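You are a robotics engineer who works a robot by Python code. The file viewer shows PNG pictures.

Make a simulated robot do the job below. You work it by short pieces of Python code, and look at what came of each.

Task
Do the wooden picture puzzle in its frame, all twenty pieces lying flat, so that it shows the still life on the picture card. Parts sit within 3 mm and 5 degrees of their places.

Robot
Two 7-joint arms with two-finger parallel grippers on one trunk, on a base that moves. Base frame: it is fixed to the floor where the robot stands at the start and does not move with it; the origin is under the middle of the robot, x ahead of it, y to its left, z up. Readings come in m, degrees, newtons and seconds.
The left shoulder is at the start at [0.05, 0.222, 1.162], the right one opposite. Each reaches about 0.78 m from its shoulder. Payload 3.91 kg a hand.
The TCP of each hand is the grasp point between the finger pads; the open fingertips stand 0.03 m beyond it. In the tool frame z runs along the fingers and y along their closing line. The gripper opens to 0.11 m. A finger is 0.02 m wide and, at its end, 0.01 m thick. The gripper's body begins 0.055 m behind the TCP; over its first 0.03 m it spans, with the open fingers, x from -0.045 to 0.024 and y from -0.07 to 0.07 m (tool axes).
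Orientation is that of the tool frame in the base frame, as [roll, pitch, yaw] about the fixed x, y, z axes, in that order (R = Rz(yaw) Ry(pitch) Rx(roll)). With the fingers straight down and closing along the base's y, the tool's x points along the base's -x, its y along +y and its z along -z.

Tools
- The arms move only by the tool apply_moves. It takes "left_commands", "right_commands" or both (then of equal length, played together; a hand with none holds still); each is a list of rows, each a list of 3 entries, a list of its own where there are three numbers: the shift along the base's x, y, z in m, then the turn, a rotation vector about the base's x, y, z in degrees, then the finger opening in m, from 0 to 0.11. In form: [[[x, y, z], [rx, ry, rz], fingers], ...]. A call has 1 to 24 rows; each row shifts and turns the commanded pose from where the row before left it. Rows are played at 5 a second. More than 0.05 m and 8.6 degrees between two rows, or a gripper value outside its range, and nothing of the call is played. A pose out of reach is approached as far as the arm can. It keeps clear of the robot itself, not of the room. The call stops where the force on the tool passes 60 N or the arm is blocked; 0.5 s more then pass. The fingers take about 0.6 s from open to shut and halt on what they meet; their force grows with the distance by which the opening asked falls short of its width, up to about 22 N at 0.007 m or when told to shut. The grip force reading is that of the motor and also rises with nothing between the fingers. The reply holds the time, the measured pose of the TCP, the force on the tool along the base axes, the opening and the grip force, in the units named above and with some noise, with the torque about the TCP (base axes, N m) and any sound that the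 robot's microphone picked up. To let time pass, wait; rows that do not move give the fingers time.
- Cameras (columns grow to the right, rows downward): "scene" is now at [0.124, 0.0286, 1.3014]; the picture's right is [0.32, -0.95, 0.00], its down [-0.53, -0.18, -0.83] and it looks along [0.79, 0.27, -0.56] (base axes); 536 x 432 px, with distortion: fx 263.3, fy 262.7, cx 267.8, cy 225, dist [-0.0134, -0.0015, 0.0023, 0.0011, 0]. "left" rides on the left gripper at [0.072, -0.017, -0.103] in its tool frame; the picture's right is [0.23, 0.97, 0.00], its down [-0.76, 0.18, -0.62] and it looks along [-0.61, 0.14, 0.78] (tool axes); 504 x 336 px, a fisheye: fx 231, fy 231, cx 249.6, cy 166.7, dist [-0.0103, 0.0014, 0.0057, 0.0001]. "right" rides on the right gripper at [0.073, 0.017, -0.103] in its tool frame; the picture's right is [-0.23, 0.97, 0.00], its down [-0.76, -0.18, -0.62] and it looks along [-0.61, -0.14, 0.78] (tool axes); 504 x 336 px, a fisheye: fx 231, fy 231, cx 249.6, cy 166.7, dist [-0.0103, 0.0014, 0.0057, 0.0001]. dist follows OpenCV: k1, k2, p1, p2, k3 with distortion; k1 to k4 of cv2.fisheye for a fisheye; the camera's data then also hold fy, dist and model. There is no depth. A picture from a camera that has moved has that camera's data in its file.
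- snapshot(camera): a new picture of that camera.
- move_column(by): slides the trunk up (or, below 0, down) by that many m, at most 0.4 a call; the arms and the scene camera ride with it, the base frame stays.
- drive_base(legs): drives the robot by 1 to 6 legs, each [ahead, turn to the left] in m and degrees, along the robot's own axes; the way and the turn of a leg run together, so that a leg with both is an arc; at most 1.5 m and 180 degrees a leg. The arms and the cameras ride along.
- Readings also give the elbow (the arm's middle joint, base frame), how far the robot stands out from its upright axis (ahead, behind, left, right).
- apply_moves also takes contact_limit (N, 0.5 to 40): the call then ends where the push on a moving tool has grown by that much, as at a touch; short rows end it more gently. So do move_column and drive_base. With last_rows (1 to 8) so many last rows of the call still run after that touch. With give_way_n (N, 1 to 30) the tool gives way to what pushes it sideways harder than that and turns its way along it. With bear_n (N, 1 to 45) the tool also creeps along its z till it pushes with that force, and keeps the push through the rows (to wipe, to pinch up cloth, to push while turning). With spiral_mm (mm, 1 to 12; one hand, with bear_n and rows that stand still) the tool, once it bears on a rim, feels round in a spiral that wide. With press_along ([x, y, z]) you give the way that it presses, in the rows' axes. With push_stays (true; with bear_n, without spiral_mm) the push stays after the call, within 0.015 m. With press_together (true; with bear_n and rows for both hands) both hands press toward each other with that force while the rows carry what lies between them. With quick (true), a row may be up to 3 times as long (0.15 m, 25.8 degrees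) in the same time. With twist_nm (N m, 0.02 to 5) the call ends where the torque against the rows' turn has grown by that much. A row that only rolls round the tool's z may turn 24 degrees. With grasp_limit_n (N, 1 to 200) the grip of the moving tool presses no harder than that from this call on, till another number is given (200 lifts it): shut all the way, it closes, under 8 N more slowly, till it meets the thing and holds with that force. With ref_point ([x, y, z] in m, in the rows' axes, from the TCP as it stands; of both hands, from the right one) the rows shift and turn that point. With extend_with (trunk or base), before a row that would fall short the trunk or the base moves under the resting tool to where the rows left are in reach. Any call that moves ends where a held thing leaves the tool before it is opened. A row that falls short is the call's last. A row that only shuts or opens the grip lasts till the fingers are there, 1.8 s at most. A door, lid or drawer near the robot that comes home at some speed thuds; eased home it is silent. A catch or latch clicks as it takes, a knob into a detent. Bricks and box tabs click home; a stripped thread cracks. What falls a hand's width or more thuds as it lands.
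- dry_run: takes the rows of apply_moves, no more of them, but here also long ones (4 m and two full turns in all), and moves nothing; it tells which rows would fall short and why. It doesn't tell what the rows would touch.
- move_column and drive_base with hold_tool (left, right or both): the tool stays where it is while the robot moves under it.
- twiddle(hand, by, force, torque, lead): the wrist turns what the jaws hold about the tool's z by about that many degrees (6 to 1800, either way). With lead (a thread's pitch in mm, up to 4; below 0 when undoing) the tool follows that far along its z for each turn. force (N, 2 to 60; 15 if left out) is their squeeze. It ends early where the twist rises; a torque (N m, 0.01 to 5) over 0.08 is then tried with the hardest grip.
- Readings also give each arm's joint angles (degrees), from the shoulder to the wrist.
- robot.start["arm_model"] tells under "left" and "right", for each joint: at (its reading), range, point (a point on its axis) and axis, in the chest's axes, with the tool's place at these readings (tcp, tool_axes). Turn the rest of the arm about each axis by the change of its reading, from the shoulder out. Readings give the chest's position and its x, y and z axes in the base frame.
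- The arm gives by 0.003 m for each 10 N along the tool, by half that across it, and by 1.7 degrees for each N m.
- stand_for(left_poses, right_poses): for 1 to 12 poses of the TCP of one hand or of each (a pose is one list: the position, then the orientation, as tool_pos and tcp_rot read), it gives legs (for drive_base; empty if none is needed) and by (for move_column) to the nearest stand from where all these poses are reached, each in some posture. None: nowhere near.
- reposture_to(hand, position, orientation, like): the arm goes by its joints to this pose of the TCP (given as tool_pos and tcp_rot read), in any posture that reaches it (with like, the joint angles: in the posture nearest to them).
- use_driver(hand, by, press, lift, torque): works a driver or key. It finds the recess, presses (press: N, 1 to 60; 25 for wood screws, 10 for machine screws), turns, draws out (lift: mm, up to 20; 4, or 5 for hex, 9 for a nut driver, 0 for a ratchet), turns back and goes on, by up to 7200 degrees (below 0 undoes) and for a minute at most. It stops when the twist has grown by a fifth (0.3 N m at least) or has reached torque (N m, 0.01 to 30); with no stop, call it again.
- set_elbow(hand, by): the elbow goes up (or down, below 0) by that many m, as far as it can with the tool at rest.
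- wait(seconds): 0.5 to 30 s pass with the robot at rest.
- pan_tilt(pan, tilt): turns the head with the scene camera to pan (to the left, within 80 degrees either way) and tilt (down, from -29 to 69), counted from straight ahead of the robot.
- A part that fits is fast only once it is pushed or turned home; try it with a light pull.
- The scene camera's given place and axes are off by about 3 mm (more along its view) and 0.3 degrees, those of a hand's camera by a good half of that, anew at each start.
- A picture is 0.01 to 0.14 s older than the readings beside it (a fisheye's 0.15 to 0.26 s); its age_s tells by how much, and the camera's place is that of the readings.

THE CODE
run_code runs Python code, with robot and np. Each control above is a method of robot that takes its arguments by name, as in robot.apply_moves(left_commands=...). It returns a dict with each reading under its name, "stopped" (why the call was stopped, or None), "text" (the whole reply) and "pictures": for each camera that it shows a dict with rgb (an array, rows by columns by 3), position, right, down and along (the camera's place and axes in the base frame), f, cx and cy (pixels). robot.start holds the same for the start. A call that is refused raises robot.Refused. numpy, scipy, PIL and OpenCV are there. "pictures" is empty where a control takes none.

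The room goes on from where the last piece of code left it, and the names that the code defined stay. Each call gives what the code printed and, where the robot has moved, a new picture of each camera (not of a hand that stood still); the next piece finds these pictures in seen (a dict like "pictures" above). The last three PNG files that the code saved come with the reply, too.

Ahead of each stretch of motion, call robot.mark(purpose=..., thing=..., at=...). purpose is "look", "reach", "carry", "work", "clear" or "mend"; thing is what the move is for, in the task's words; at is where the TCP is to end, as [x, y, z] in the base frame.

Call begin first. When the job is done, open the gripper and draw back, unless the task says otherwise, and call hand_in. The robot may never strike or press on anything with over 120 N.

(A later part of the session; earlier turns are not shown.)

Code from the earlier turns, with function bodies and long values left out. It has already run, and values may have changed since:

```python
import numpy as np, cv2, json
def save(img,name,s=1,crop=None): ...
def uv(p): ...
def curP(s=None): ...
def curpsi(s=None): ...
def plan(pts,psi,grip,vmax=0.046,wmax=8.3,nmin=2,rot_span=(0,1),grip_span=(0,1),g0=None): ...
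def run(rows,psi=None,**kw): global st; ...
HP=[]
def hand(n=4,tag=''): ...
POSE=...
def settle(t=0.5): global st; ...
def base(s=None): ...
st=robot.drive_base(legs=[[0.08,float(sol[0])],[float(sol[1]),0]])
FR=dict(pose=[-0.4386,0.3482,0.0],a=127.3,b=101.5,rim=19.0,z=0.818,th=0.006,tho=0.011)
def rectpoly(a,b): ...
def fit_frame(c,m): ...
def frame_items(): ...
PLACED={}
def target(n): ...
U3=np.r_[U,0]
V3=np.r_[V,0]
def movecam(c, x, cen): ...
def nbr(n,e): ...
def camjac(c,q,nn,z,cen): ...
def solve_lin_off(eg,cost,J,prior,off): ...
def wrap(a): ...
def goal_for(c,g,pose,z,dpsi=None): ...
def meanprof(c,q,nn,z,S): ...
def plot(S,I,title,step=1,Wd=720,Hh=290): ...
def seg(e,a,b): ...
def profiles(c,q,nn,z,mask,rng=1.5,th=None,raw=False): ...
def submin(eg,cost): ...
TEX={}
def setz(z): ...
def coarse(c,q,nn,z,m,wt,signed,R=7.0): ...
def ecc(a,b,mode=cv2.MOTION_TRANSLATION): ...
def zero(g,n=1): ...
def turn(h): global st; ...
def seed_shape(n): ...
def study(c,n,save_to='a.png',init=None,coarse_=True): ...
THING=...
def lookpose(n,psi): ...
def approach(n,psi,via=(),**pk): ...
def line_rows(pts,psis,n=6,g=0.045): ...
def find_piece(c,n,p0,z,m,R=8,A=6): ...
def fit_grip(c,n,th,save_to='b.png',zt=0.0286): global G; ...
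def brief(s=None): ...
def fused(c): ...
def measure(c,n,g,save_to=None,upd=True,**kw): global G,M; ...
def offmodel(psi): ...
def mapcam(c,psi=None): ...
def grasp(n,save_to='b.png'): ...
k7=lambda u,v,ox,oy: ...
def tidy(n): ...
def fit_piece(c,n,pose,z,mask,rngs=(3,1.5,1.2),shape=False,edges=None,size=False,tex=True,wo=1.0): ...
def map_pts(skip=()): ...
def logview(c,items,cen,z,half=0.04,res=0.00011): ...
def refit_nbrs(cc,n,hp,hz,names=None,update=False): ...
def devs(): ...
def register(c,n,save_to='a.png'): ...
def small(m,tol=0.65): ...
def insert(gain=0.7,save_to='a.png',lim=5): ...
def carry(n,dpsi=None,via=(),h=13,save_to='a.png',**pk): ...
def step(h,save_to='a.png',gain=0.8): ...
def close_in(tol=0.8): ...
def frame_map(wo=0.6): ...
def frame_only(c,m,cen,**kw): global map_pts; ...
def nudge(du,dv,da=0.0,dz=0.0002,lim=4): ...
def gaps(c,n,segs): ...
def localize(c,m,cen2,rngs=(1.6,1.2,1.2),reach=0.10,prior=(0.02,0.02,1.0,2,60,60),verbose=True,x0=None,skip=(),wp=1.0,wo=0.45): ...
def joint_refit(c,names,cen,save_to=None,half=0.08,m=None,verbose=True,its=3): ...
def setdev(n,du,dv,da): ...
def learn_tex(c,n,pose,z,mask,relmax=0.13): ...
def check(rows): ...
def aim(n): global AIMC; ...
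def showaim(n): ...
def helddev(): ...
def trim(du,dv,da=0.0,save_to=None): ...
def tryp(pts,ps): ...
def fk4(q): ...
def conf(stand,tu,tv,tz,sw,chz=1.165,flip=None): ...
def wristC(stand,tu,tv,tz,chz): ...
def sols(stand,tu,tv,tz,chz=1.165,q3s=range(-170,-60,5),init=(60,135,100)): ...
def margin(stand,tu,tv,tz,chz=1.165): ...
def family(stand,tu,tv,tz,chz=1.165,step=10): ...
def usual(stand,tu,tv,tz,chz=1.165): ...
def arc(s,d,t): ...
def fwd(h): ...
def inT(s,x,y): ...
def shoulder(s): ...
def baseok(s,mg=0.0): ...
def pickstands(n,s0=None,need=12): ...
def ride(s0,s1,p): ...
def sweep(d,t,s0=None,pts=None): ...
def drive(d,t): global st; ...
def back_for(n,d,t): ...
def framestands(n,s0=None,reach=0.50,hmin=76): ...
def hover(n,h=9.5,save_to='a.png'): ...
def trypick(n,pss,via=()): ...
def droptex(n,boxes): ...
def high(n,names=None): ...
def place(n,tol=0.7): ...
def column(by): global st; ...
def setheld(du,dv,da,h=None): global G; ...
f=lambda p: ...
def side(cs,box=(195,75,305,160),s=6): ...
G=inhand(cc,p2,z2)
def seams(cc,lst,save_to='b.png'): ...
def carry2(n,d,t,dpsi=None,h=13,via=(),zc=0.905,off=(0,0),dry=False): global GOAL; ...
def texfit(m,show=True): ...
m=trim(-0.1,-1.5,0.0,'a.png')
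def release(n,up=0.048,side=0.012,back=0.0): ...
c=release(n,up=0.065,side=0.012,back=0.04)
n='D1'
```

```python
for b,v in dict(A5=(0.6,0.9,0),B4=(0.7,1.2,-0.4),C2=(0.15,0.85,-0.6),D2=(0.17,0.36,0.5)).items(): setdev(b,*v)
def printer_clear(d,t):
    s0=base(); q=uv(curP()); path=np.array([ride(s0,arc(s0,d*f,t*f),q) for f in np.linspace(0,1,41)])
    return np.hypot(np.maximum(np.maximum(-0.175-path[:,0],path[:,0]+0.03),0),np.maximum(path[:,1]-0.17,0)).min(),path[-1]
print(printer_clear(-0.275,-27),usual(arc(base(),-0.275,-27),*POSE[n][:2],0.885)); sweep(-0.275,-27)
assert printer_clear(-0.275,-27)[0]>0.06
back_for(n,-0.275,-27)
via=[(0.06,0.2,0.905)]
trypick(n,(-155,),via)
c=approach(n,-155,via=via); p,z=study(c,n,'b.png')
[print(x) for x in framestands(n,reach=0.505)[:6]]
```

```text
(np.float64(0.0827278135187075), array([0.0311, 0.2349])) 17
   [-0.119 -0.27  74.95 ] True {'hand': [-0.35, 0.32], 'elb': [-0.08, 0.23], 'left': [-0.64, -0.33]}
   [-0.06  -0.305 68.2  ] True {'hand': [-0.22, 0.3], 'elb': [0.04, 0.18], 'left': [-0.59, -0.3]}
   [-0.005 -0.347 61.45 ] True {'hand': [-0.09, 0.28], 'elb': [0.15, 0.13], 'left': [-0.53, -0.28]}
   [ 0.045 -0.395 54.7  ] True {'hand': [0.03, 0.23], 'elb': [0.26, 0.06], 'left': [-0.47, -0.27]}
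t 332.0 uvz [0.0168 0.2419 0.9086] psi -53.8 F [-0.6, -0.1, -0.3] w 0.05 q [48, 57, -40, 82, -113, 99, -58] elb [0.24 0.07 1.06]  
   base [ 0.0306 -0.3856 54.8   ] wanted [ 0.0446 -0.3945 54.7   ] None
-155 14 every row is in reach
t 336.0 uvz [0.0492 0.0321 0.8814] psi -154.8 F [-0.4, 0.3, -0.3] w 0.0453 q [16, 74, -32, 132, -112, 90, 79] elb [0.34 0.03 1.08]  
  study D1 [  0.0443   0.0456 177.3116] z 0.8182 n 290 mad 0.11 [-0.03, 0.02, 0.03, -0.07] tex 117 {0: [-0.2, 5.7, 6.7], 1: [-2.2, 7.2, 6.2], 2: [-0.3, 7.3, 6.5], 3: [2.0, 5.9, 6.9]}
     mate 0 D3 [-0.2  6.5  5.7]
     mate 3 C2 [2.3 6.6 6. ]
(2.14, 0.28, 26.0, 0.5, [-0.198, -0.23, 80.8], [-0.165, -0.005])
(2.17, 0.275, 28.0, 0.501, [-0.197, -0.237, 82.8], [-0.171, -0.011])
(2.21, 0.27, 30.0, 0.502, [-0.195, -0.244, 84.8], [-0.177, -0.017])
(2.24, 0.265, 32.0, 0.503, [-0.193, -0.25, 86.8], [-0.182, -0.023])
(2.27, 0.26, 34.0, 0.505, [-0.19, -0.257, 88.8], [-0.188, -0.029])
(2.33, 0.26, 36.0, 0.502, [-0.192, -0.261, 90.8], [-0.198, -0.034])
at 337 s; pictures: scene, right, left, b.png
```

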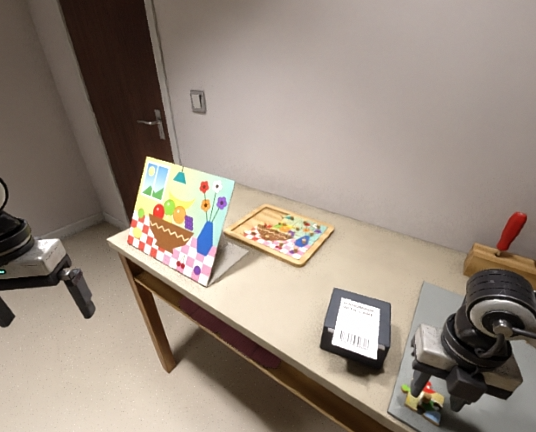

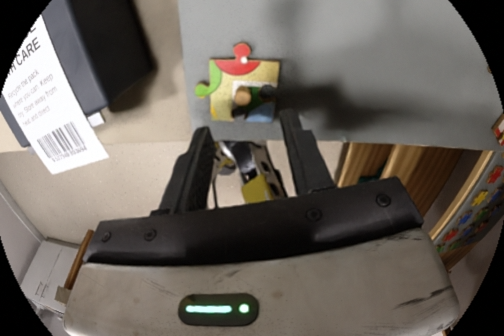

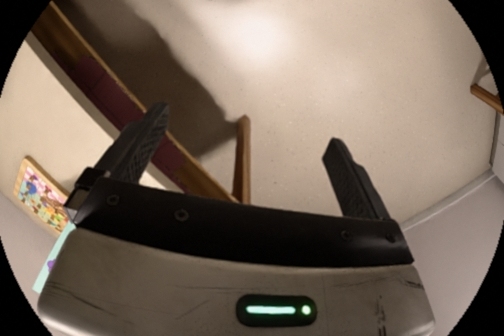

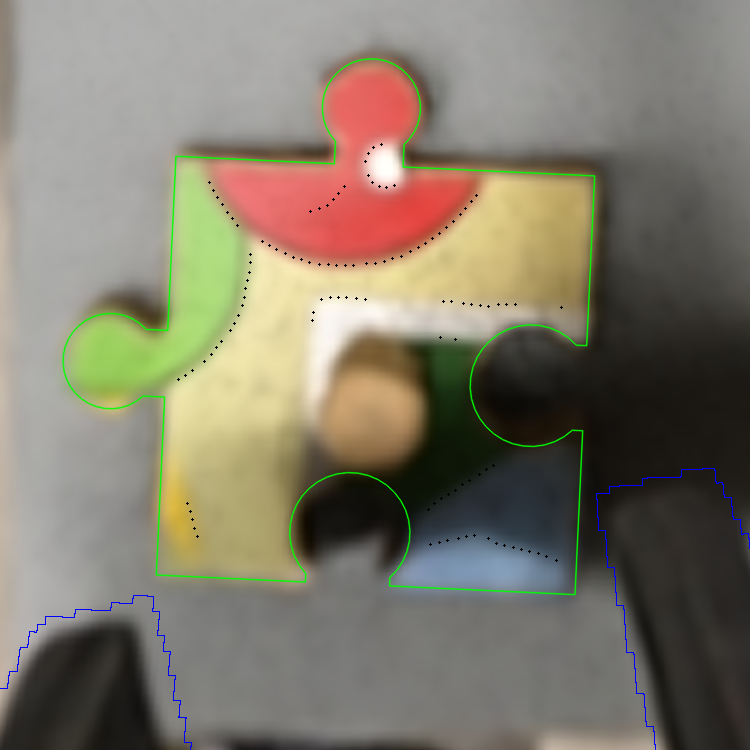

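```python
droptex(n,[(300,180,350,218),(420,530,565,568)])
pg=grasp(n)
d=wrap(target(n)[2]-pg[2]); d=d if d>0 else d+360; print('dpsi',d)
carry2(n,0.272,29,dpsi=d,via=[(0.075,0.17,0.912)],zc=0.91)
m=high(n,['D3','C2','B4','D4']); texfit(m)
```

```text
tex 96
t 339.1 uvz [0.0455 0.0435 0.8459] psi -154.8 F [0.8, 0.2, 0.2] w 0.0305 q [14, 71, -35, 127, -117, 86, 76] elb [0.34 0.02 1.07] stopped in row 8 (right hand): the force on the tool changed by as much as  
  grasp touched True dz -0.3
t 340.1 uvz [0.0474 0.0421 0.8463] psi -154.8 F [-0.2, 0.0, 1.9] w 0.0104 q [14, 71, -35, 127, -117, 87, 76] elb [0.34 0.02 1.07]  
  G [ 4.22 -2.24 29.2 ] theta 176.92 half 25.25 n 237 72 mad 0.15 [-0.03, None, 0.07, 0.24]
dpsi 183.05650458879018
  to [0.07 0.3 ] psi 28.3 22 every row is in reach
  printer clearance of hand axis 0.157 max v 0.386 end stand [-0.195 -0.24  83.8  ] shoulder [-0.173 -0.014]
t 345.7 uvz [0.0707 0.3014 0.9101] psi -0.9 F [-0.1, -0.2, -0.1] w 0.0104 q [53, 59, -42, 66, -113, 96, -126] elb [0.24 0.07 1.08]  
  elbow ends at [-0.232  0.266] 1.0788
t 347.9 uvz [-0.497   0.3744  0.9102] psi 28.3 F [-0.5, -0.5, -0.4] w 0.0104 q [53, 59, -42, 66, -113, 96, -126] elb [-0.23  0.26  1.08]  
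   base [-0.1953 -0.2441 84.3   ] wanted [-0.1953 -0.2404 83.8   ] None
loc [3.1 0.7] [ 3.47  1.14  0.43 -0.47  0.06  0.33] sd [0.05 0.05 0.11] A1t:97/-0.14 A4t:19/-0.03 B1t:45/0.13 B2t:102/0.04 B3t:37/-0.09 B4t:121/-0.02 B5t:43/0.03 C1t:96/-0.07 C2:69/0.28 C2t:97/-0.11 C3t:127/0.11 D2t:11/-0.32 D3:16/0.32 D3t:46/0.16 D4t:10/-0.19 F1:23/-0.52 F2:112/0.33 F4:56/-0.71 F5:51/-0.30 F6:58/-0.05
  shift [ 0.1  -0.12 -0.07] half 25.07 n 237 72 | ERR [ 0.73 -2.61 -0.17] height 65.89
  shift [0. 0. 0.] half 25.15 n 237 72 | ERR [ 0.74 -2.6  -0.17] height 65.88
     nbr D3 moved [ 0.43  0.62 -0.33] dev [ 1.18  1.17 -0.68] n 244 50 [-0.03, 0.15, 0.6, -0.04]
     nbr C2 moved [-0.09 -0.09 -0.38] dev [ 0.06  0.76 -0.98] n 407 101 [0.03, 0.34, -0.05, -0.04]
     nbr B4 moved [-0.25 -0.16 -0.13] dev [ 0.45  1.04 -0.53] n 424 124 [0.08, 0.07, 0.26, 0.23]
     nbr D4 moved [1.12 0.38 0.41] dev [1.34 0.58 0.51] n 146 10 [0.04, -0.08, None, -1.14]
aim [ 0.48  0.72 -0.11] clearance 0.66
  tex [ 1.22 -1.88 -0.28] 72 0.07 | sized [ 1.22 -1.88 -0.28] 25.15 | mixed [ 1.22 -1.88 -0.28] [-0.38, None, 0.02, -0.28]
at 348 s; pictures: scene, right, left, b.png, a.png
```

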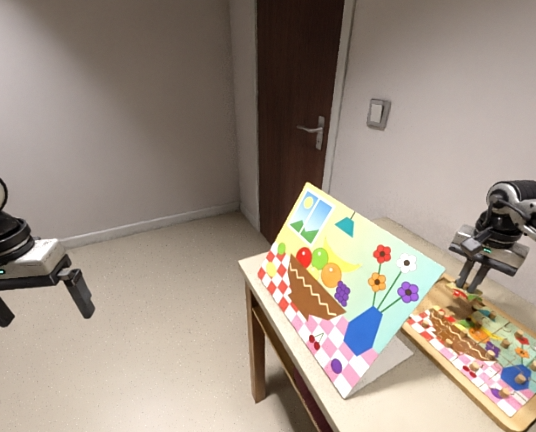

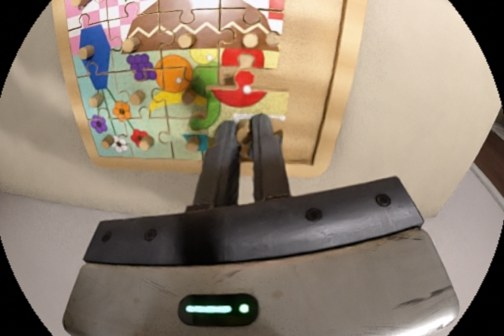

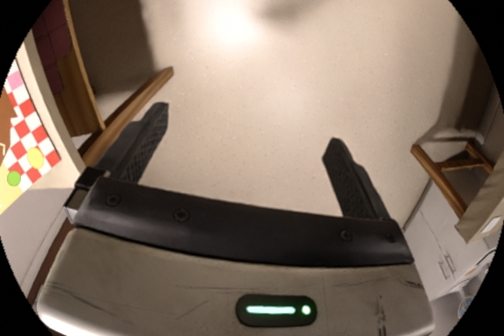

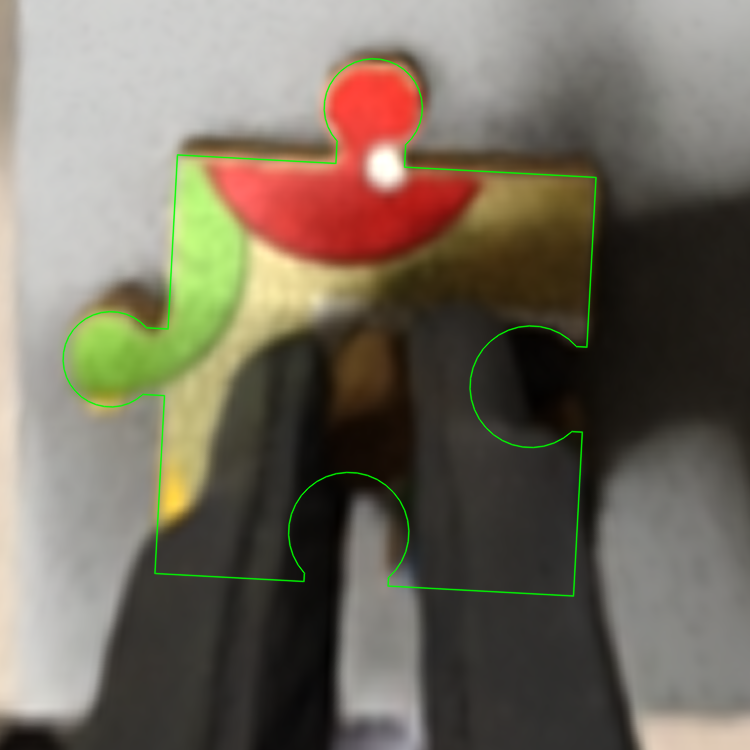

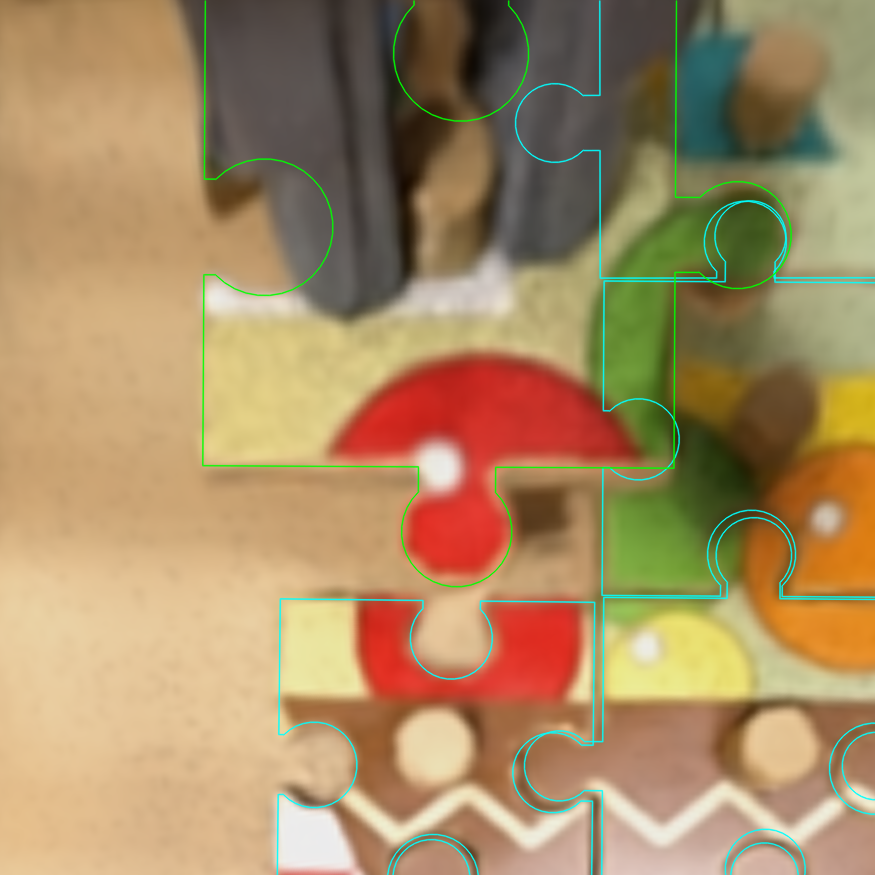

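```python
def shifttex(n,dx,dy): TEX[n]=(TEX[n][0]-np.array([dx,dy]),TEX[n][1])
print(np.abs(TEX['D1'][0]).max())
shifttex('D1',0,0.45); shifttex('C2',0,0.5)
setdev('C2',0.1,1.3,-0.75); setdev('D3',0.9,0.9,-0.5); setdev('D4',0.4,0.35,0.15); setdev('B4',0.6,1.12,-0.45)
m=measure(HP[-1],n,G,None); m=measure(HP[-1],n,G,None,verbose=False); showaim(n)
m=hover(n,h=9.0); print('  dev',helddev()); refit_nbrs(m['cc'],n,m['p'],m['hz'],['D3','C2','B4']); texfit(m)
save(logview(m['cc'],frame_items()[:1]+[(a,b,FR['z'],(0,255,255)) for a,b in PLACED.items()]+[(n,m['p'],m['hz'])],np.array(target(n)[:2])+[0.008,-0.012],FR['z'],half=0.05,res=0.00012),'b.png')
```

```text
27.6955798556264
loc [3.1 0.7] [ 3.44  1.15  0.49 -0.5   0.08  0.33] sd [0.05 0.05 0.11] A1t:97/-0.12 A4t:19/-0.04 B1t:45/0.13 B2t:102/0.06 B3t:37/-0.05 B4t:121/0.02 B5t:43/0.07 C1t:97/-0.08 C2:68/-0.02 C2t:98/-0.08 C3t:127/0.06 D2t:10/-0.35 D3:15/0.44 D3t:45/0.14 D4t:11/-0.10 F1:23/-0.61 F2:112/0.27 F4:56/-0.71 F5:51/-0.27 F6:58/0.04
  shift [0.02 0.39 0.02] half 25.11 n 236 72 | ERR [ 0.65 -2.78 -0.17] height 65.94
  shift [0.01 0.19 0.  ] half 25.11 n 236 72 | ERR [ 0.67 -2.69 -0.17] height 65.96
aim [ 0.53  1.08 -0.13] clearance 0.52
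t 349.7 uvz [-0.4969  0.3783  0.8536] psi 28.4 F [-0.5, -0.6, -0.3] w 0.0104 q [49, 56, -44, 61, -114, 89, -128] elb [-0.24  0.26  1.06]  
  reading-goal [0.8 1.1 0.3]
loc [ 1.3 -0.3] [ 1.59 -0.18  0.76 -0.3  -0.09  0.27] sd [0.05 0.05 0.08] A1t:75/-0.13 A4t:20/-0.04 B1t:39/0.14 B2t:100/0.06 B4t:118/0.01 B5t:44/0.18 C1t:97/-0.07 C2:35/-0.27 C2t:101/-0.08 C3t:128/0.14 D3t:55/0.15 D4t:25/0.20 F2:101/0.33 F4:40/-0.56 F5:31/-0.93 F6:50/-0.11
  shift [-0.04  0.08  0.08] half 25.15 n 236 72 | ERR [-1.73 -0.17 -0.02] height 9.31
  dev [-1.19  0.91 -0.16]
     nbr D3 moved [ 0.23  0.25 -0.28] dev [ 1.13  1.15 -0.78] n 287 59 [-0.07, -0.37, None, -0.24]
     nbr C2 moved [-0.09 -0.14 -0.29] dev [ 0.01  1.16 -1.04] n 313 103 [-0.03, None, -0.25, 0.63]
     nbr B4 moved [-0.17 -0.08 -0.07] dev [ 0.43  1.04 -0.52] n 412 123 [-0.2, -0.17, 0.21, 0.27]
  tex [-1.2   0.99 -0.18] 72 0.05 | sized [-1.2   0.99 -0.18] 25.15 | mixed [-1.2   0.99 -0.18] [-0.12, None, 0.04, -0.46]
at 350 s; pictures: scene, right, a.png, b.png
```

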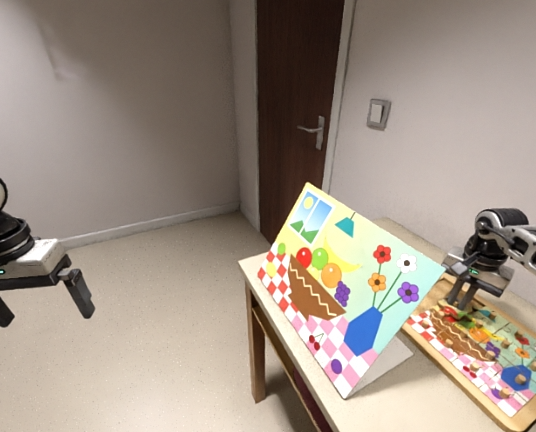

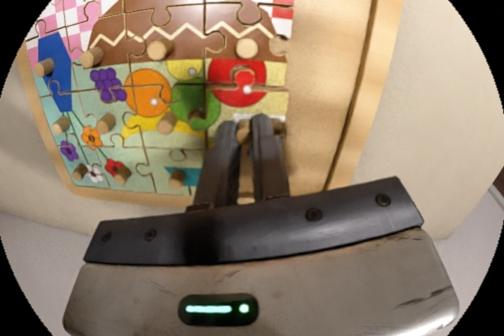

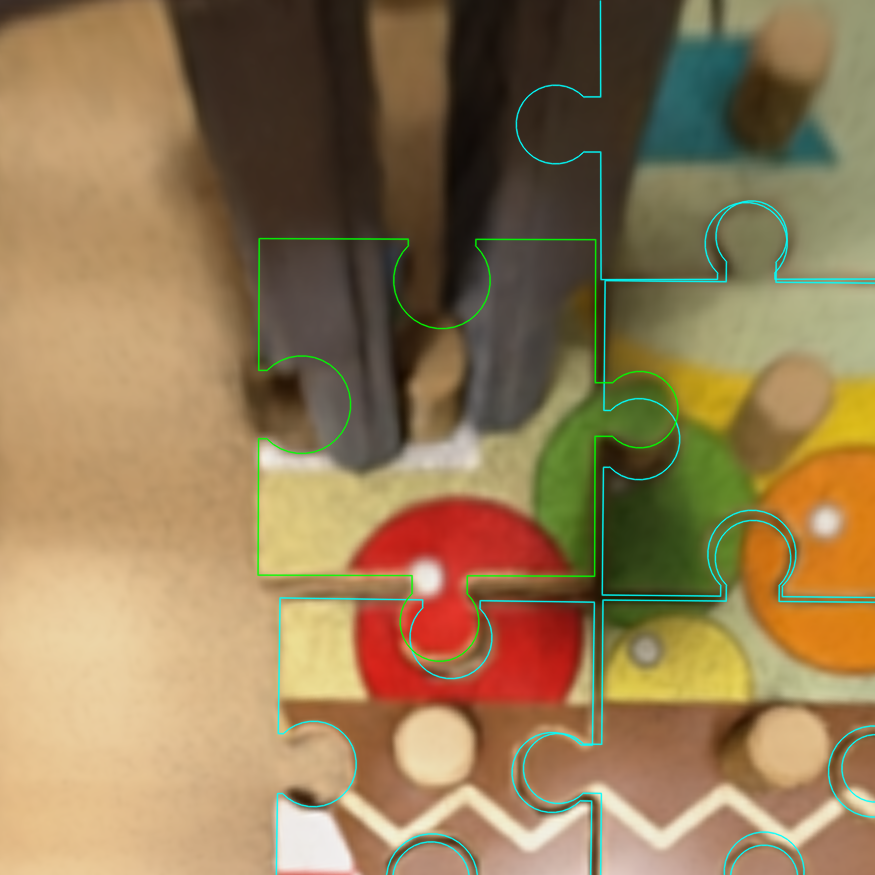

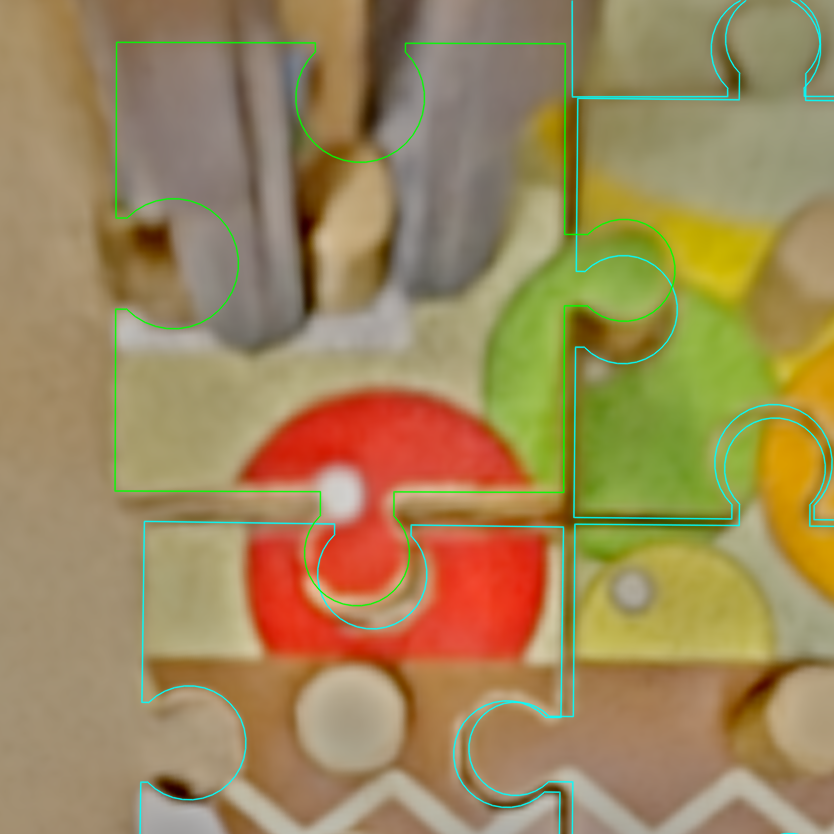

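```python
setdev('D3',1.05,1.05,-0.65); setdev('C2',0.05,1.22,-0.9); m=measure(HP[-1],n,G,None,verbose=False); showaim(n)
m=step(7.8,gain=0.75); print(helddev())
if small(m,0.9): m=insert(0.75); print('  dev',helddev()); refit_nbrs(m['cc'],n,m['p'],m['hz'])
```

```text
shift [-0.01  0.05  0.01] half 25.12 n 236 72 | ERR [-1.86 -0.2  -0.07] height 9.36
aim [ 0.61  1.1  -0.07] clearance 0.49
t 351.0 uvz [-0.4958  0.3773  0.8526] psi 28.4 F [0.2, 0.2, 1.0] w 0.0104 q [49, 56, -44, 61, -114, 88, -128] elb [-0.23  0.25  1.06]  
loc [2.  0.4] [ 2.28  0.73  0.51 -0.25  0.03  0.16] sd [0.05 0.05 0.08] A1t:75/-0.17 A4t:18/-0.05 B1t:39/0.13 B2t:102/-0.01 B4t:121/0.04 B5t:46/0.18 C1t:97/-0.08 C2:35/-0.05 C2t:99/-0.07 C3t:128/0.13 D3t:55/0.06 D4t:14/-0.04 F2:99/0.21 F4:40/-0.58 F5:30/-0.68 F6:51/0.11
  shift [0. 0. 0.] half 25.15 n 236 72 | ERR [-0.1  -0.12 -0.06] height 8.36
  asked [ 1.39  0.15 -1.56] got [ 1.76  0.08 -1.01]
[ 0.51  0.97 -0.12]
t 353.9 uvz [-0.496   0.3792  0.8442] psi 28.3 F [0.5, 0.7, 0.4] w 0.0104 q [48, 56, -44, 60, -114, 87, -128] elb [-0.23  0.25  1.06] stopped in row 9 (right hand): the force on the tool changed by as much as  
  sank 8.4 of 8.4
loc [2.  0.9] [ 1.96  0.97  2.08 -0.48  0.07  0.34] sd [0.05 0.05 0.08] A1t:66/-0.09 A4t:13/-0.14 B1t:37/0.23 B2t:102/0.08 B4t:115/0.03 B5t:49/0.22 C1t:97/-0.06 C2:34/0.03 C2t:101/-0.11 C3t:128/0.12 D3t:53/-0.19 D4t:21/0.30 F2:94/0.17 F4:37/-0.60 F5:22/-0.89 F6:48/-0.03
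  shift [ 0.07  0.01 -0.35] half 25.03 n 236 72 | ERR [-0.69 -0.4   0.1 ] height 0.29
  F [-0.3, -0.3, 0.3] blocked False
  dev [-0.08  0.7   0.04]
     nbr D3 moved [-0.86 -0.24 -0.21] dev [ 0.19  0.81 -0.86] n 282 56 [-0.04, -0.27, None, -0.5]
     nbr C2 moved [-0.24  0.06  0.58] dev [-0.19  1.28 -0.32] n 308 102 [0.04, None, -0.2, 0.55]
at 354 s; pictures: scene, right, a.png
```

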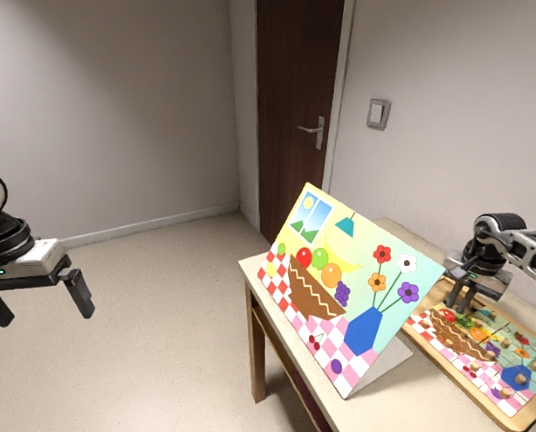

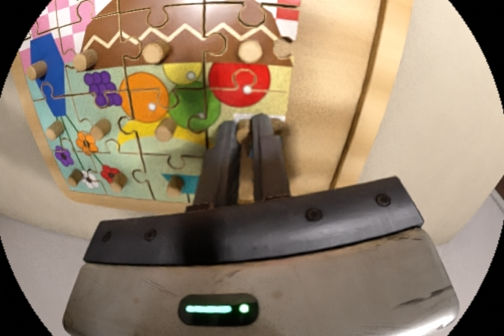

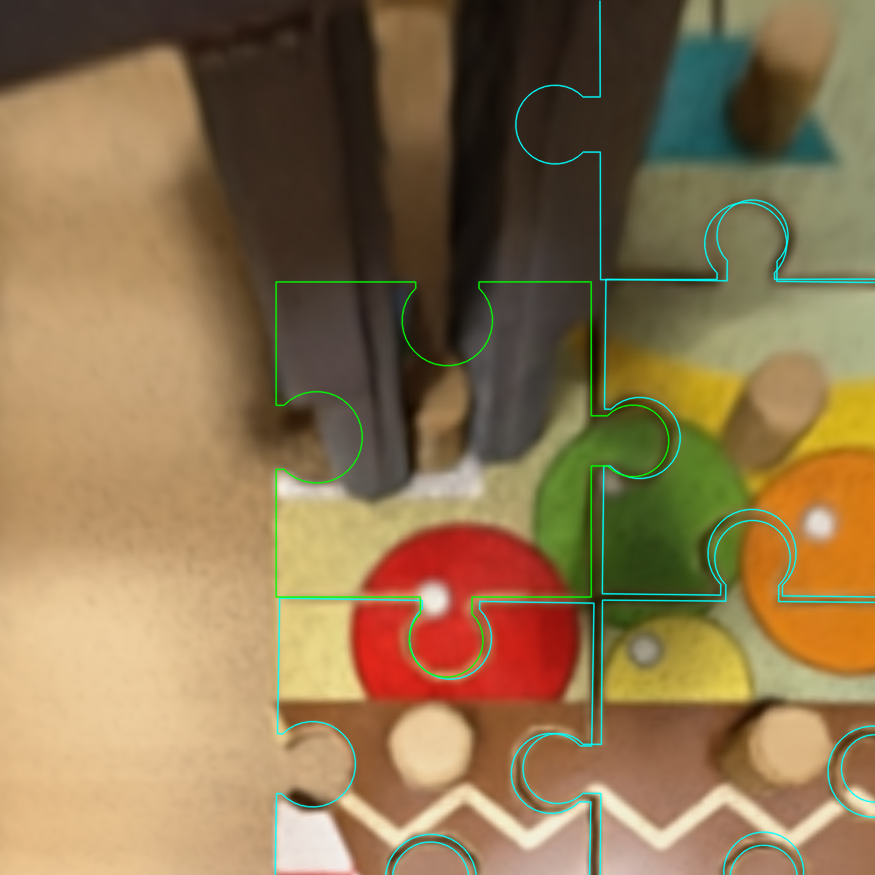

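```python
refit_nbrs(m['cc'],n,m['p'],m['hz'],['D3','C2'],update=True)
m=trim(0.1,-0.75,0.0,None); refit_nbrs(m['cc'],n,m['p'],m['hz'],['D3','C2'],update=True)
c=release(n); keepP=dict(PLACED); cc=register(c,n)
n='C4'; [print('  ',x) for x in pickstands(n)[:6]]
```

```text
nbr D3 moved [-0.86 -0.24 -0.21] dev [ 0.19  0.81 -0.86] n 282 56 [-0.04, -0.27, None, -0.5]
     nbr C2 moved [-0.24  0.06  0.58] dev [-0.19  1.28 -0.32] n 308 102 [0.04, None, -0.2, 0.55]
t 354.7 uvz [-0.4957  0.3767  0.8425] psi 28.9 F [0.2, 0.1, 0.7] w 0.0104 q [48, 56, -44, 61, -114, 87, -128] elb [-0.23  0.25  1.06]  
loc [1.5 0.6] [ 1.85  0.84  2.01 -0.44  0.04  0.26] sd [0.05 0.05 0.08] A1t:66/-0.07 A4t:14/-0.17 B1t:37/0.18 B2t:102/0.10 B4t:116/-0.00 B5t:50/0.20 C1t:97/-0.02 C2:34/-0.16 C2t:101/-0.07 C3t:129/0.09 D3t:53/-0.04 D4t:20/0.27 F2:94/0.24 F4:37/-0.55 F5:21/-1.01 F6:48/-0.04
  shift [ 0.06  0.01 -0.22] half 25.01 n 236 72 | ERR [-0.07 -0.46  0.03] height 0.20
  dev [-0.04  0.61 -0.04]
     nbr D3 moved [-0.1  -0.17  0.18] dev [ 0.09  0.64 -0.68] n 285 59 [-0.01, -0.25, None, -0.54]
     nbr C2 moved [-0.06 -0.08  0.13] dev [-0.25  1.19 -0.19] n 309 103 [0.03, None, -0.22, 0.51]
t 356.8 uvz [-0.4823  0.377   0.893 ] psi 28.9 F [-0.1, 0.3, 0.2] w 0.05 q [50, 62, -43, 69, -111, 93, -126] elb [-0.22  0.26  1.07]  
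loc [ 0.9 -0.1] [ 0.81 -0.21  0.86 -0.15  0.21  0.13] sd [0.08 0.09 0.11] A1t:100/-0.08 B1t:46/-0.06 B2t:98/0.12 B3t:30/-0.01 B4t:121/0.03 B5t:49/0.10 C1t:94/0.18 C2:35/0.12 C2t:101/-0.10 C3t:126/0.10 D1:48/0.04 D1t:91/-0.01 D2t:8/-0.84 D3t:60/-0.06 D4:35/0.01 D4t:32/-0.18 F1:39/0.07 F2:98/0.02 F4:53/-0.22 F5:56/0.01 F6:59/0.12
  dev {'B4': [-0.04, 0.74, -0.17], 'D3': [-0.23, 0.62, -0.39], 'D4': [0.59, 0.19, -0.67], 'C2': [-0.57, 0.63, 0.06], 'D1': [-0.7, 0.35, 0.5]}
   (np.float64(0.82), np.float64(-0.05), -20, 12, [-0.152, -0.267, 64.3])
   (np.float64(0.93), np.float64(-0.1), -15, 12, [-0.106, -0.286, 69.3])
   (np.float64(0.96), np.float64(-0.05), -25, 21, [-0.153, -0.269, 59.3])
   (np.float64(1.16), np.float64(-0.175), -10, 15, [-0.035, -0.311, 74.3])
   (np.float64(1.27), np.float64(-0.225), -5, 13, [0.015, -0.322, 79.3])
   (np.float64(1.38), np.float64(-0.275), 0, 12, [0.066, -0.328, 84.3])
at 357 s; pictures: scene, right, a.png
```

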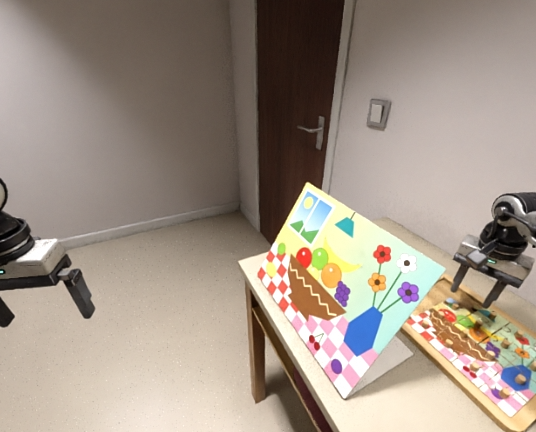

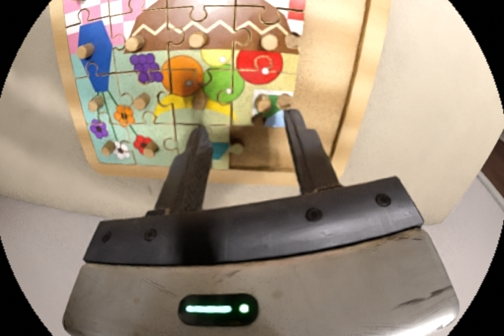

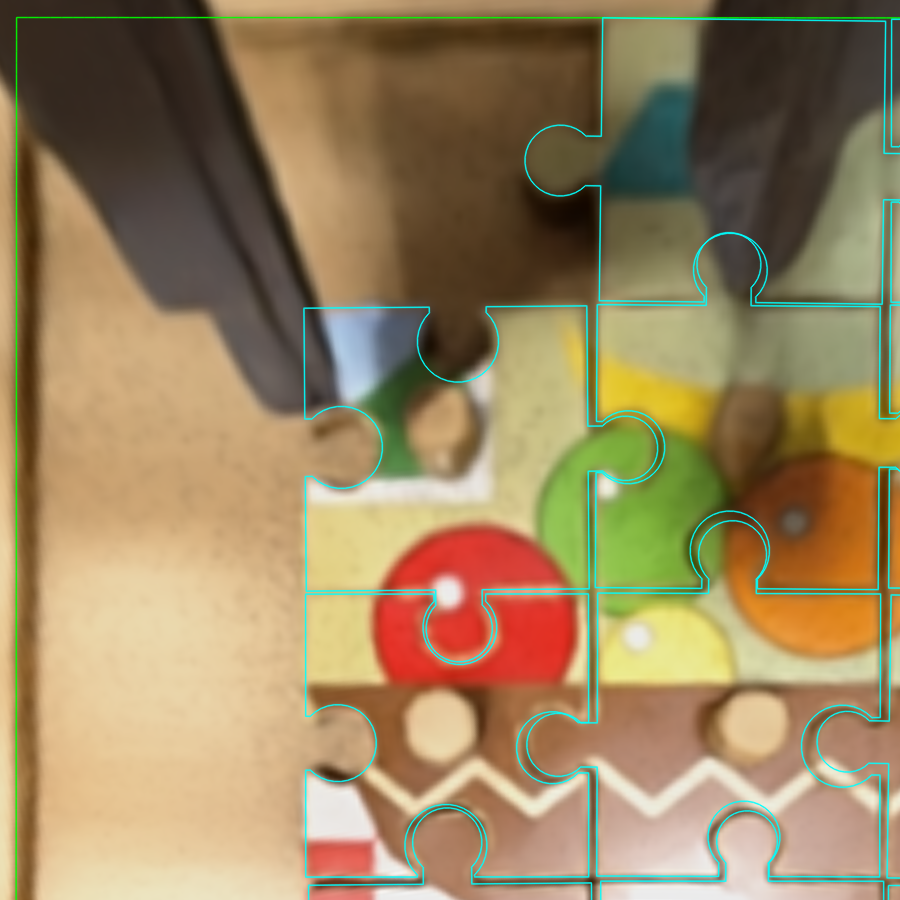

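```python
for b,v in dict(D1=(-0.45,0.45,0.3),C2=(-0.42,0.85,0),D3=(-0.1,0.62,-0.5),B4=(0.15,0.85,-0.3),D4=(0.55,0.25,-0.3)).items(): setdev(b,*v)
d,t=-0.09,-25
print(printer_clear(d,t),usual(arc(base(),d,t),*POSE[n][:2],0.885)); sweep(d,t)
assert printer_clear(d,t)[0]>0.08
back_for(n,d,t)
via=[(0.12,0.31,0.90)]
trypick(n,(-20,-35,-50),via)
```

```text
(np.float64(0.22524517936590407), array([-0.1157,  0.3952])) 21
   [-0.175 -0.252 78.05 ] True {'hand': [-0.39, 0.4], 'elb': [-0.14, 0.26], 'left': [-0.69, -0.34]}
   [-0.155 -0.262 71.8  ] True {'hand': [-0.3, 0.41], 'elb': [-0.07, 0.24], 'left': [-0.68, -0.29]}
   [-0.136 -0.274 65.55 ] True {'hand': [-0.21, 0.41], 'elb': [0.01, 0.21], 'left': [-0.66, -0.25]}
   [-0.119 -0.289 59.3  ] True {'hand': [-0.12, 0.4], 'elb': [0.08, 0.18], 'left': [-0.64, -0.2]}
t 359.3 uvz [-0.1049  0.3933  0.893 ] psi 2.7 F [-0.3, -0.7, 0.4] w 0.05 q [50, 61, -43, 68, -111, 93, -126] elb [0.08 0.17 1.07]  
   base [-0.1151 -0.2922 58.2   ] wanted [-0.1186 -0.2888 59.3   ] None
-20 13 every row is in reach
-35 13 every row is in reach
-50 13 every row is in reach
at 359 s; pictures: scene, right, left
```

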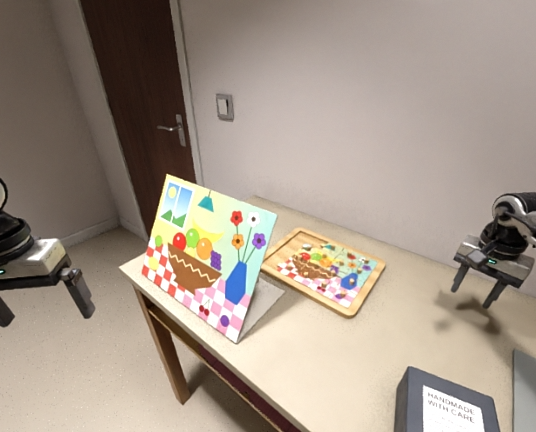

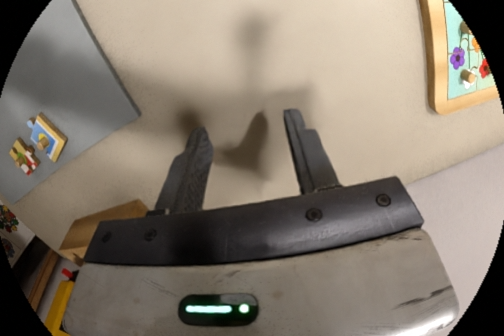

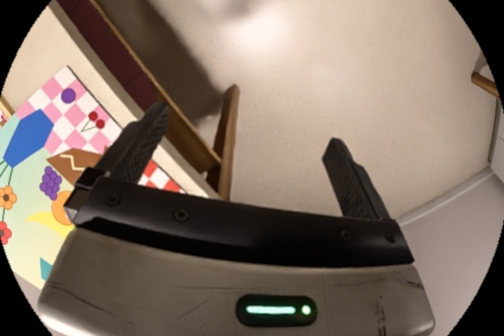

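```python
c=approach(n,-30,via=via); p,z=study(c,n,'b.png')
[print(x) for x in framestands(n,reach=0.525)[:6]]
```

```text
t 362.4 uvz [0.3373 0.1515 0.8825] psi -30.2 F [-0.1, 0.4, -0.3] w 0.0451 q [46, 132, -112, 94, -48, 38, -157] elb [ 0.26 -0.02  1.29]  
  study C4 [  0.3279   0.1378 -17.563 ] z 0.8165 n 287 mad 0.11 [0.01, -0.01, 0.05, 0.02] tex 102 {0: [-0.6, 7.0, 6.7], 2: [-2.5, 5.6, 7.1], 3: [2.0, 5.5, 6.7]}
     mate 0 D4 [-0.3  6.3  7.2]
     mate 3 D1 [2.2 7.2 6.2]
(1.31, 0.125, 24.0, 0.521, [-0.22, -0.227, 82.2], [-0.192, -0.001])
(1.34, 0.12, 26.0, 0.521, [-0.217, -0.231, 84.2], [-0.197, -0.005])
(1.38, 0.115, 28.0, 0.522, [-0.214, -0.236, 86.2], [-0.201, -0.008])
(1.41, 0.11, 30.0, 0.523, [-0.21, -0.24, 88.2], [-0.206, -0.012])
(1.44, 0.105, 32.0, 0.524, [-0.207, -0.244, 90.2], [-0.21, -0.016])
(1.5, 0.105, 34.0, 0.521, [-0.207, -0.246, 92.2], [-0.218, -0.018])
at 363 s; pictures: scene, right, b.png
```

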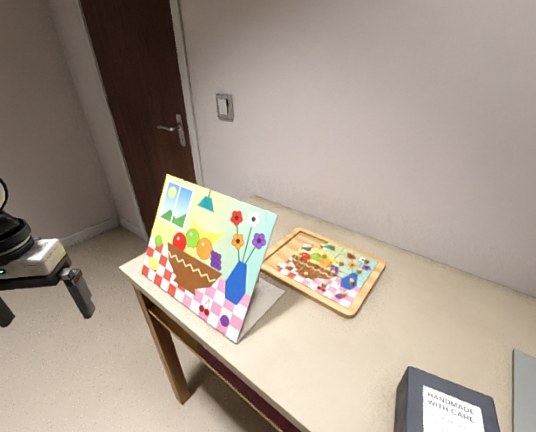

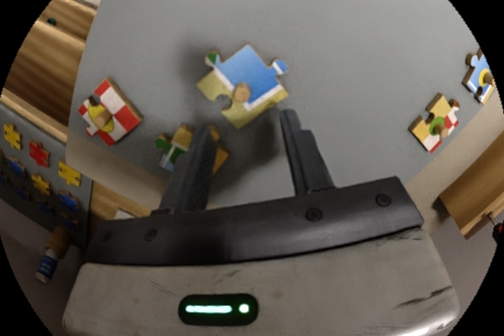

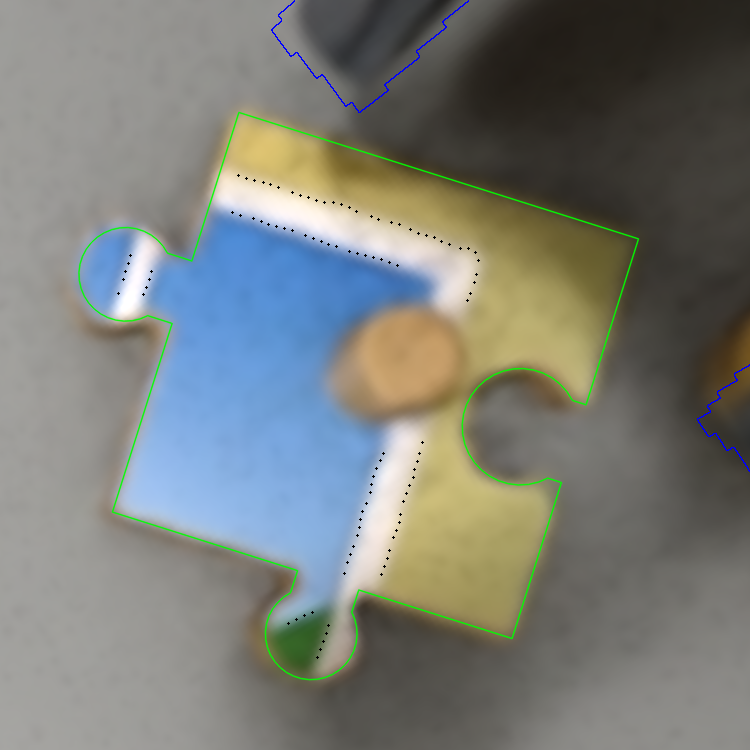

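```python
pg=grasp(n)
carry2(n,0.108,31,via=[(0.1,0.33,0.905)])
m=high(n,['D1','D4','D3']); texfit(m)
```

```text
t 365.8 uvz [0.3294 0.1402 0.8469] psi -30.2 F [1.1, 0.1, 0.1] w 0.0299 q [47, 128, -118, 96, -50, 31, -155] elb [ 0.26 -0.01  1.27] stopped in row 9 (right hand): the force on the tool changed by as much as  
  grasp touched True dz 0.1
t 366.8 uvz [0.3272 0.141  0.8465] psi -30.2 F [-1.1, 0.0, 0.6] w 0.0108 q [47, 128, -118, 96, -50, 31, -155] elb [ 0.27 -0.01  1.27]  
  G [ 3.83 -2.33 29.2 ] theta -17.96 half 25.07 n 239 48 mad 0.17 [-0.21, 0.16, 0.1, 0.04]
  to [-0.013  0.428] psi -12.3 13 every row is in reach
  printer clearance of hand axis 0.259 max v 0.461 end stand [-0.209 -0.241 89.1  ] shoulder [-0.208 -0.014]
t 369.9 uvz [-0.0122  0.4279  0.9026] psi -43.1 F [-0.3, 0.3, -0.6] w 0.0108 q [42, 65, -27, 59, -115, 95, -96] elb [0.11 0.16 1.08]  
  elbow ends at [-0.25   0.266] 1.0757
t 371.9 uvz [-0.4925  0.4265  0.9035] psi -11.7 F [0.1, 0.1, -0.3] w 0.0108 q [42, 65, -27, 60, -114, 95, -96] elb [-0.25  0.27  1.07]  
   base [-0.206  -0.2429 89.6   ] wanted [-0.2088 -0.2417 89.2   ] None
loc [0.4 0.4] [ 0.65  0.48 -0.37 -0.14  0.04 -0.22] sd [0.07 0.05 0.14] A1t:102/-0.13 A4t:67/0.15 A5t:27/-0.24 B1t:49/-0.04 B2t:99/-0.20 B3t:73/0.09 B4t:112/0.09 B5t:42/-0.08 C1t:90/-0.36 C2t:49/-0.07 C3t:126/0.05 D1:56/0.40 D1t:85/-0.03 D3t:51/0.00 F1:25/-0.28 F2:47/0.01 F4:67/-0.36 F5:39/-0.34 F6:20/-0.19 F7:14/-0.30
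  shift [ 0.01 -0.04 -1.13] half 25.08 n 239 49 | ERR [-1.49 -3.22 -0.61] height 58.27
  shift [ 0.01  0.01 -0.02] half 25.08 n 239 49 | ERR [-1.49 -3.22 -0.62] height 58.27
     nbr D1 moved [-0.23 -0.09  0.31] dev [-0.68  0.36  0.61] n 360 85 [0.15, 0.02, 0.26, 0.81]
     nbr D4 moved [ 0.22  0.31 -0.54] dev [ 0.77  0.56 -0.84] n 128 3 [0.04, None, None, -0.01]
     nbr D3 moved [ 0.11 -0.01  0.29] dev [ 0.01  0.61 -0.21] n 325 54 [-0.2, 0.15, -0.11, 0.05]
aim [ 0.02  0.22 -0.08] clearance 0.41
  tex [-1.41 -3.09 -0.9 ] 49 0.05 | sized [-1.46 -3.05 -0.73] 25.07 | mixed [-1.41 -3.01 -0.86] [-0.4, 0.15, 0.04, -0.01]
at 372 s; pictures: scene, right, left, b.png, a.png
```

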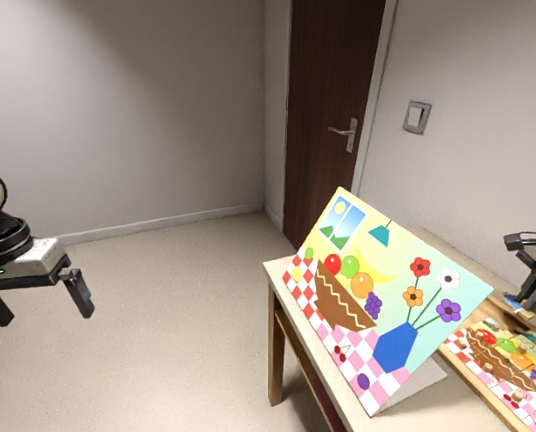

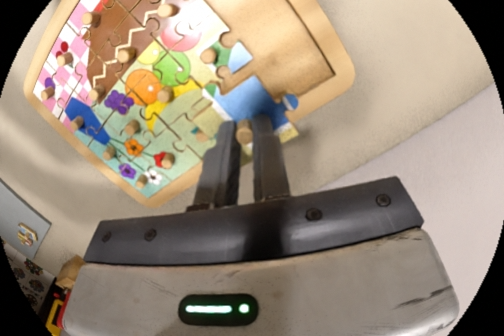

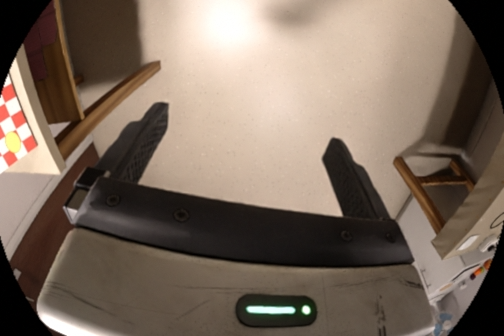

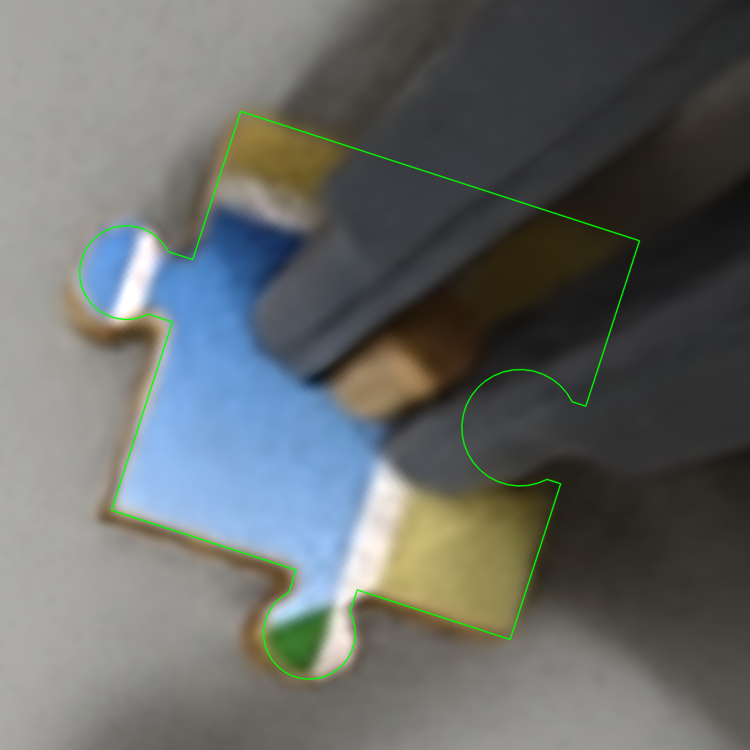

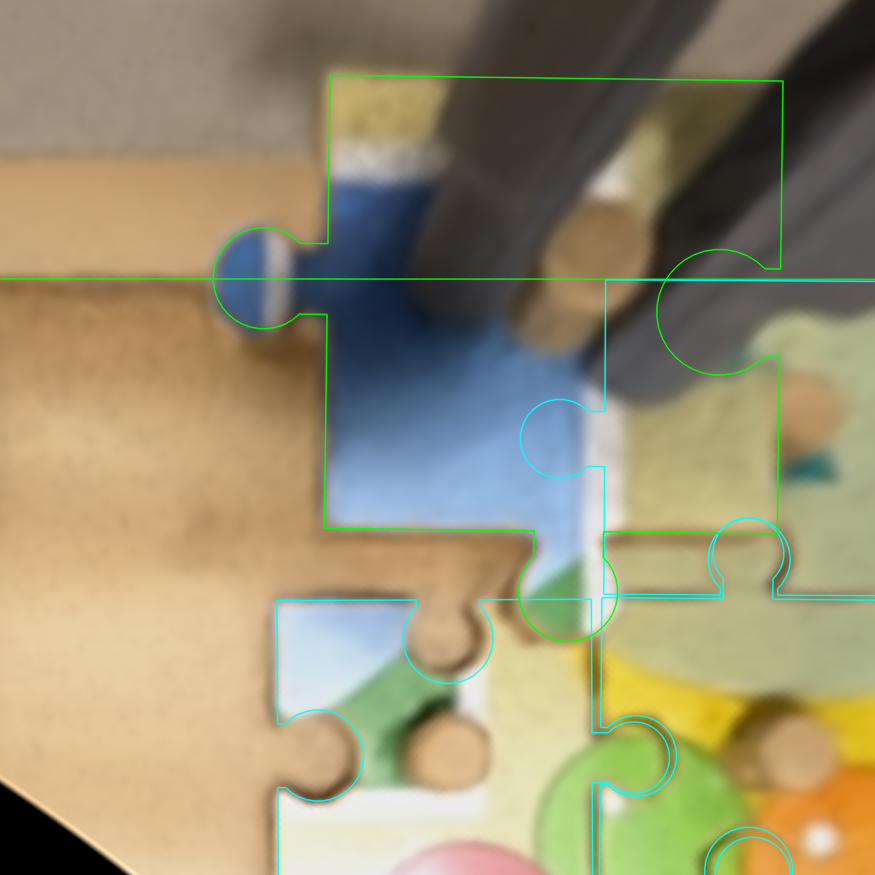

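```python
setdev('D1',-0.6,0.4,0.5); setdev('D4',0.6,0.35,-0.45); showaim(n)
m=hover(n,h=8.7); print('  dev',helddev()); refit_nbrs(m['cc'],n,m['p'],m['hz'],['D1','D4','D3']); texfit(m)
save(logview(m['cc'],frame_items()[:1]+[(a,b,FR['z'],(0,255,255)) for a,b in PLACED.items()]+[(n,m['p'],m['hz'])],np.array(target(n)[:2])+[0.008,-0.012],FR['z'],half=0.05,res=0.00012),'b.png')
```

```text
aim [-0.02  0.27 -0.1 ] clearance 0.25
t 373.6 uvz [-0.4942  0.43    0.8554] psi -11.2 F [0.5, -0.6, 1.0] w 0.0108 q [40, 62, -29, 54, -115, 89, -99] elb [-0.26  0.26  1.06]  
  reading-goal [-3.   0.3  1.5]
loc [2.6 0.4] [ 2.94  0.58 -0.16 -0.22  0.09 -0.12] sd [0.06 0.05 0.1 ] A1t:92/0.06 A4t:48/0.02 B1t:50/-0.09 B2t:101/-0.12 B3t:43/0.23 B4t:114/0.07 B5t:37/-0.03 C1t:95/-0.15 C2t:35/-0.23 C3t:126/0.11 D1:37/0.43 D1t:92/-0.02 D3t:44/-0.11 D4t:12/-0.04 F1:33/-0.15 F2:43/0.13 F4:53/-0.16 F5:25/-0.14 F6:18/-0.21
  shift [-0.01 -0.01  0.06] half 25.06 n 240 49 | ERR [ 0.48  0.33 -0.09] height 10.49
  dev [ 0.46  0.6  -0.19]
     nbr D1 moved [-0.23 -0.07  0.13] dev [-0.83  0.33  0.63] n 339 92 [0.0, None, 0.19, 1.07]
     nbr D4 moved [-0.05  0.21  0.09] dev [ 0.55  0.56 -0.36] n 163 14 [0.04, None, None, -0.08]
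     nbr D3 moved [-0.08 -0.08  0.32] dev [-0.18  0.54 -0.18] n 350 48 [-0.24, 0.1, -0.43, 0.03]
  tex [ 0.46  0.6  -0.19] 49 0.08 | sized [ 0.44  0.6  -0.1 ] 25.03 | mixed [ 0.46  0.6  -0.19] [-0.1, 0.53, 0.09, -0.01]
at 374 s; pictures: scene, right, a.png, b.png
```

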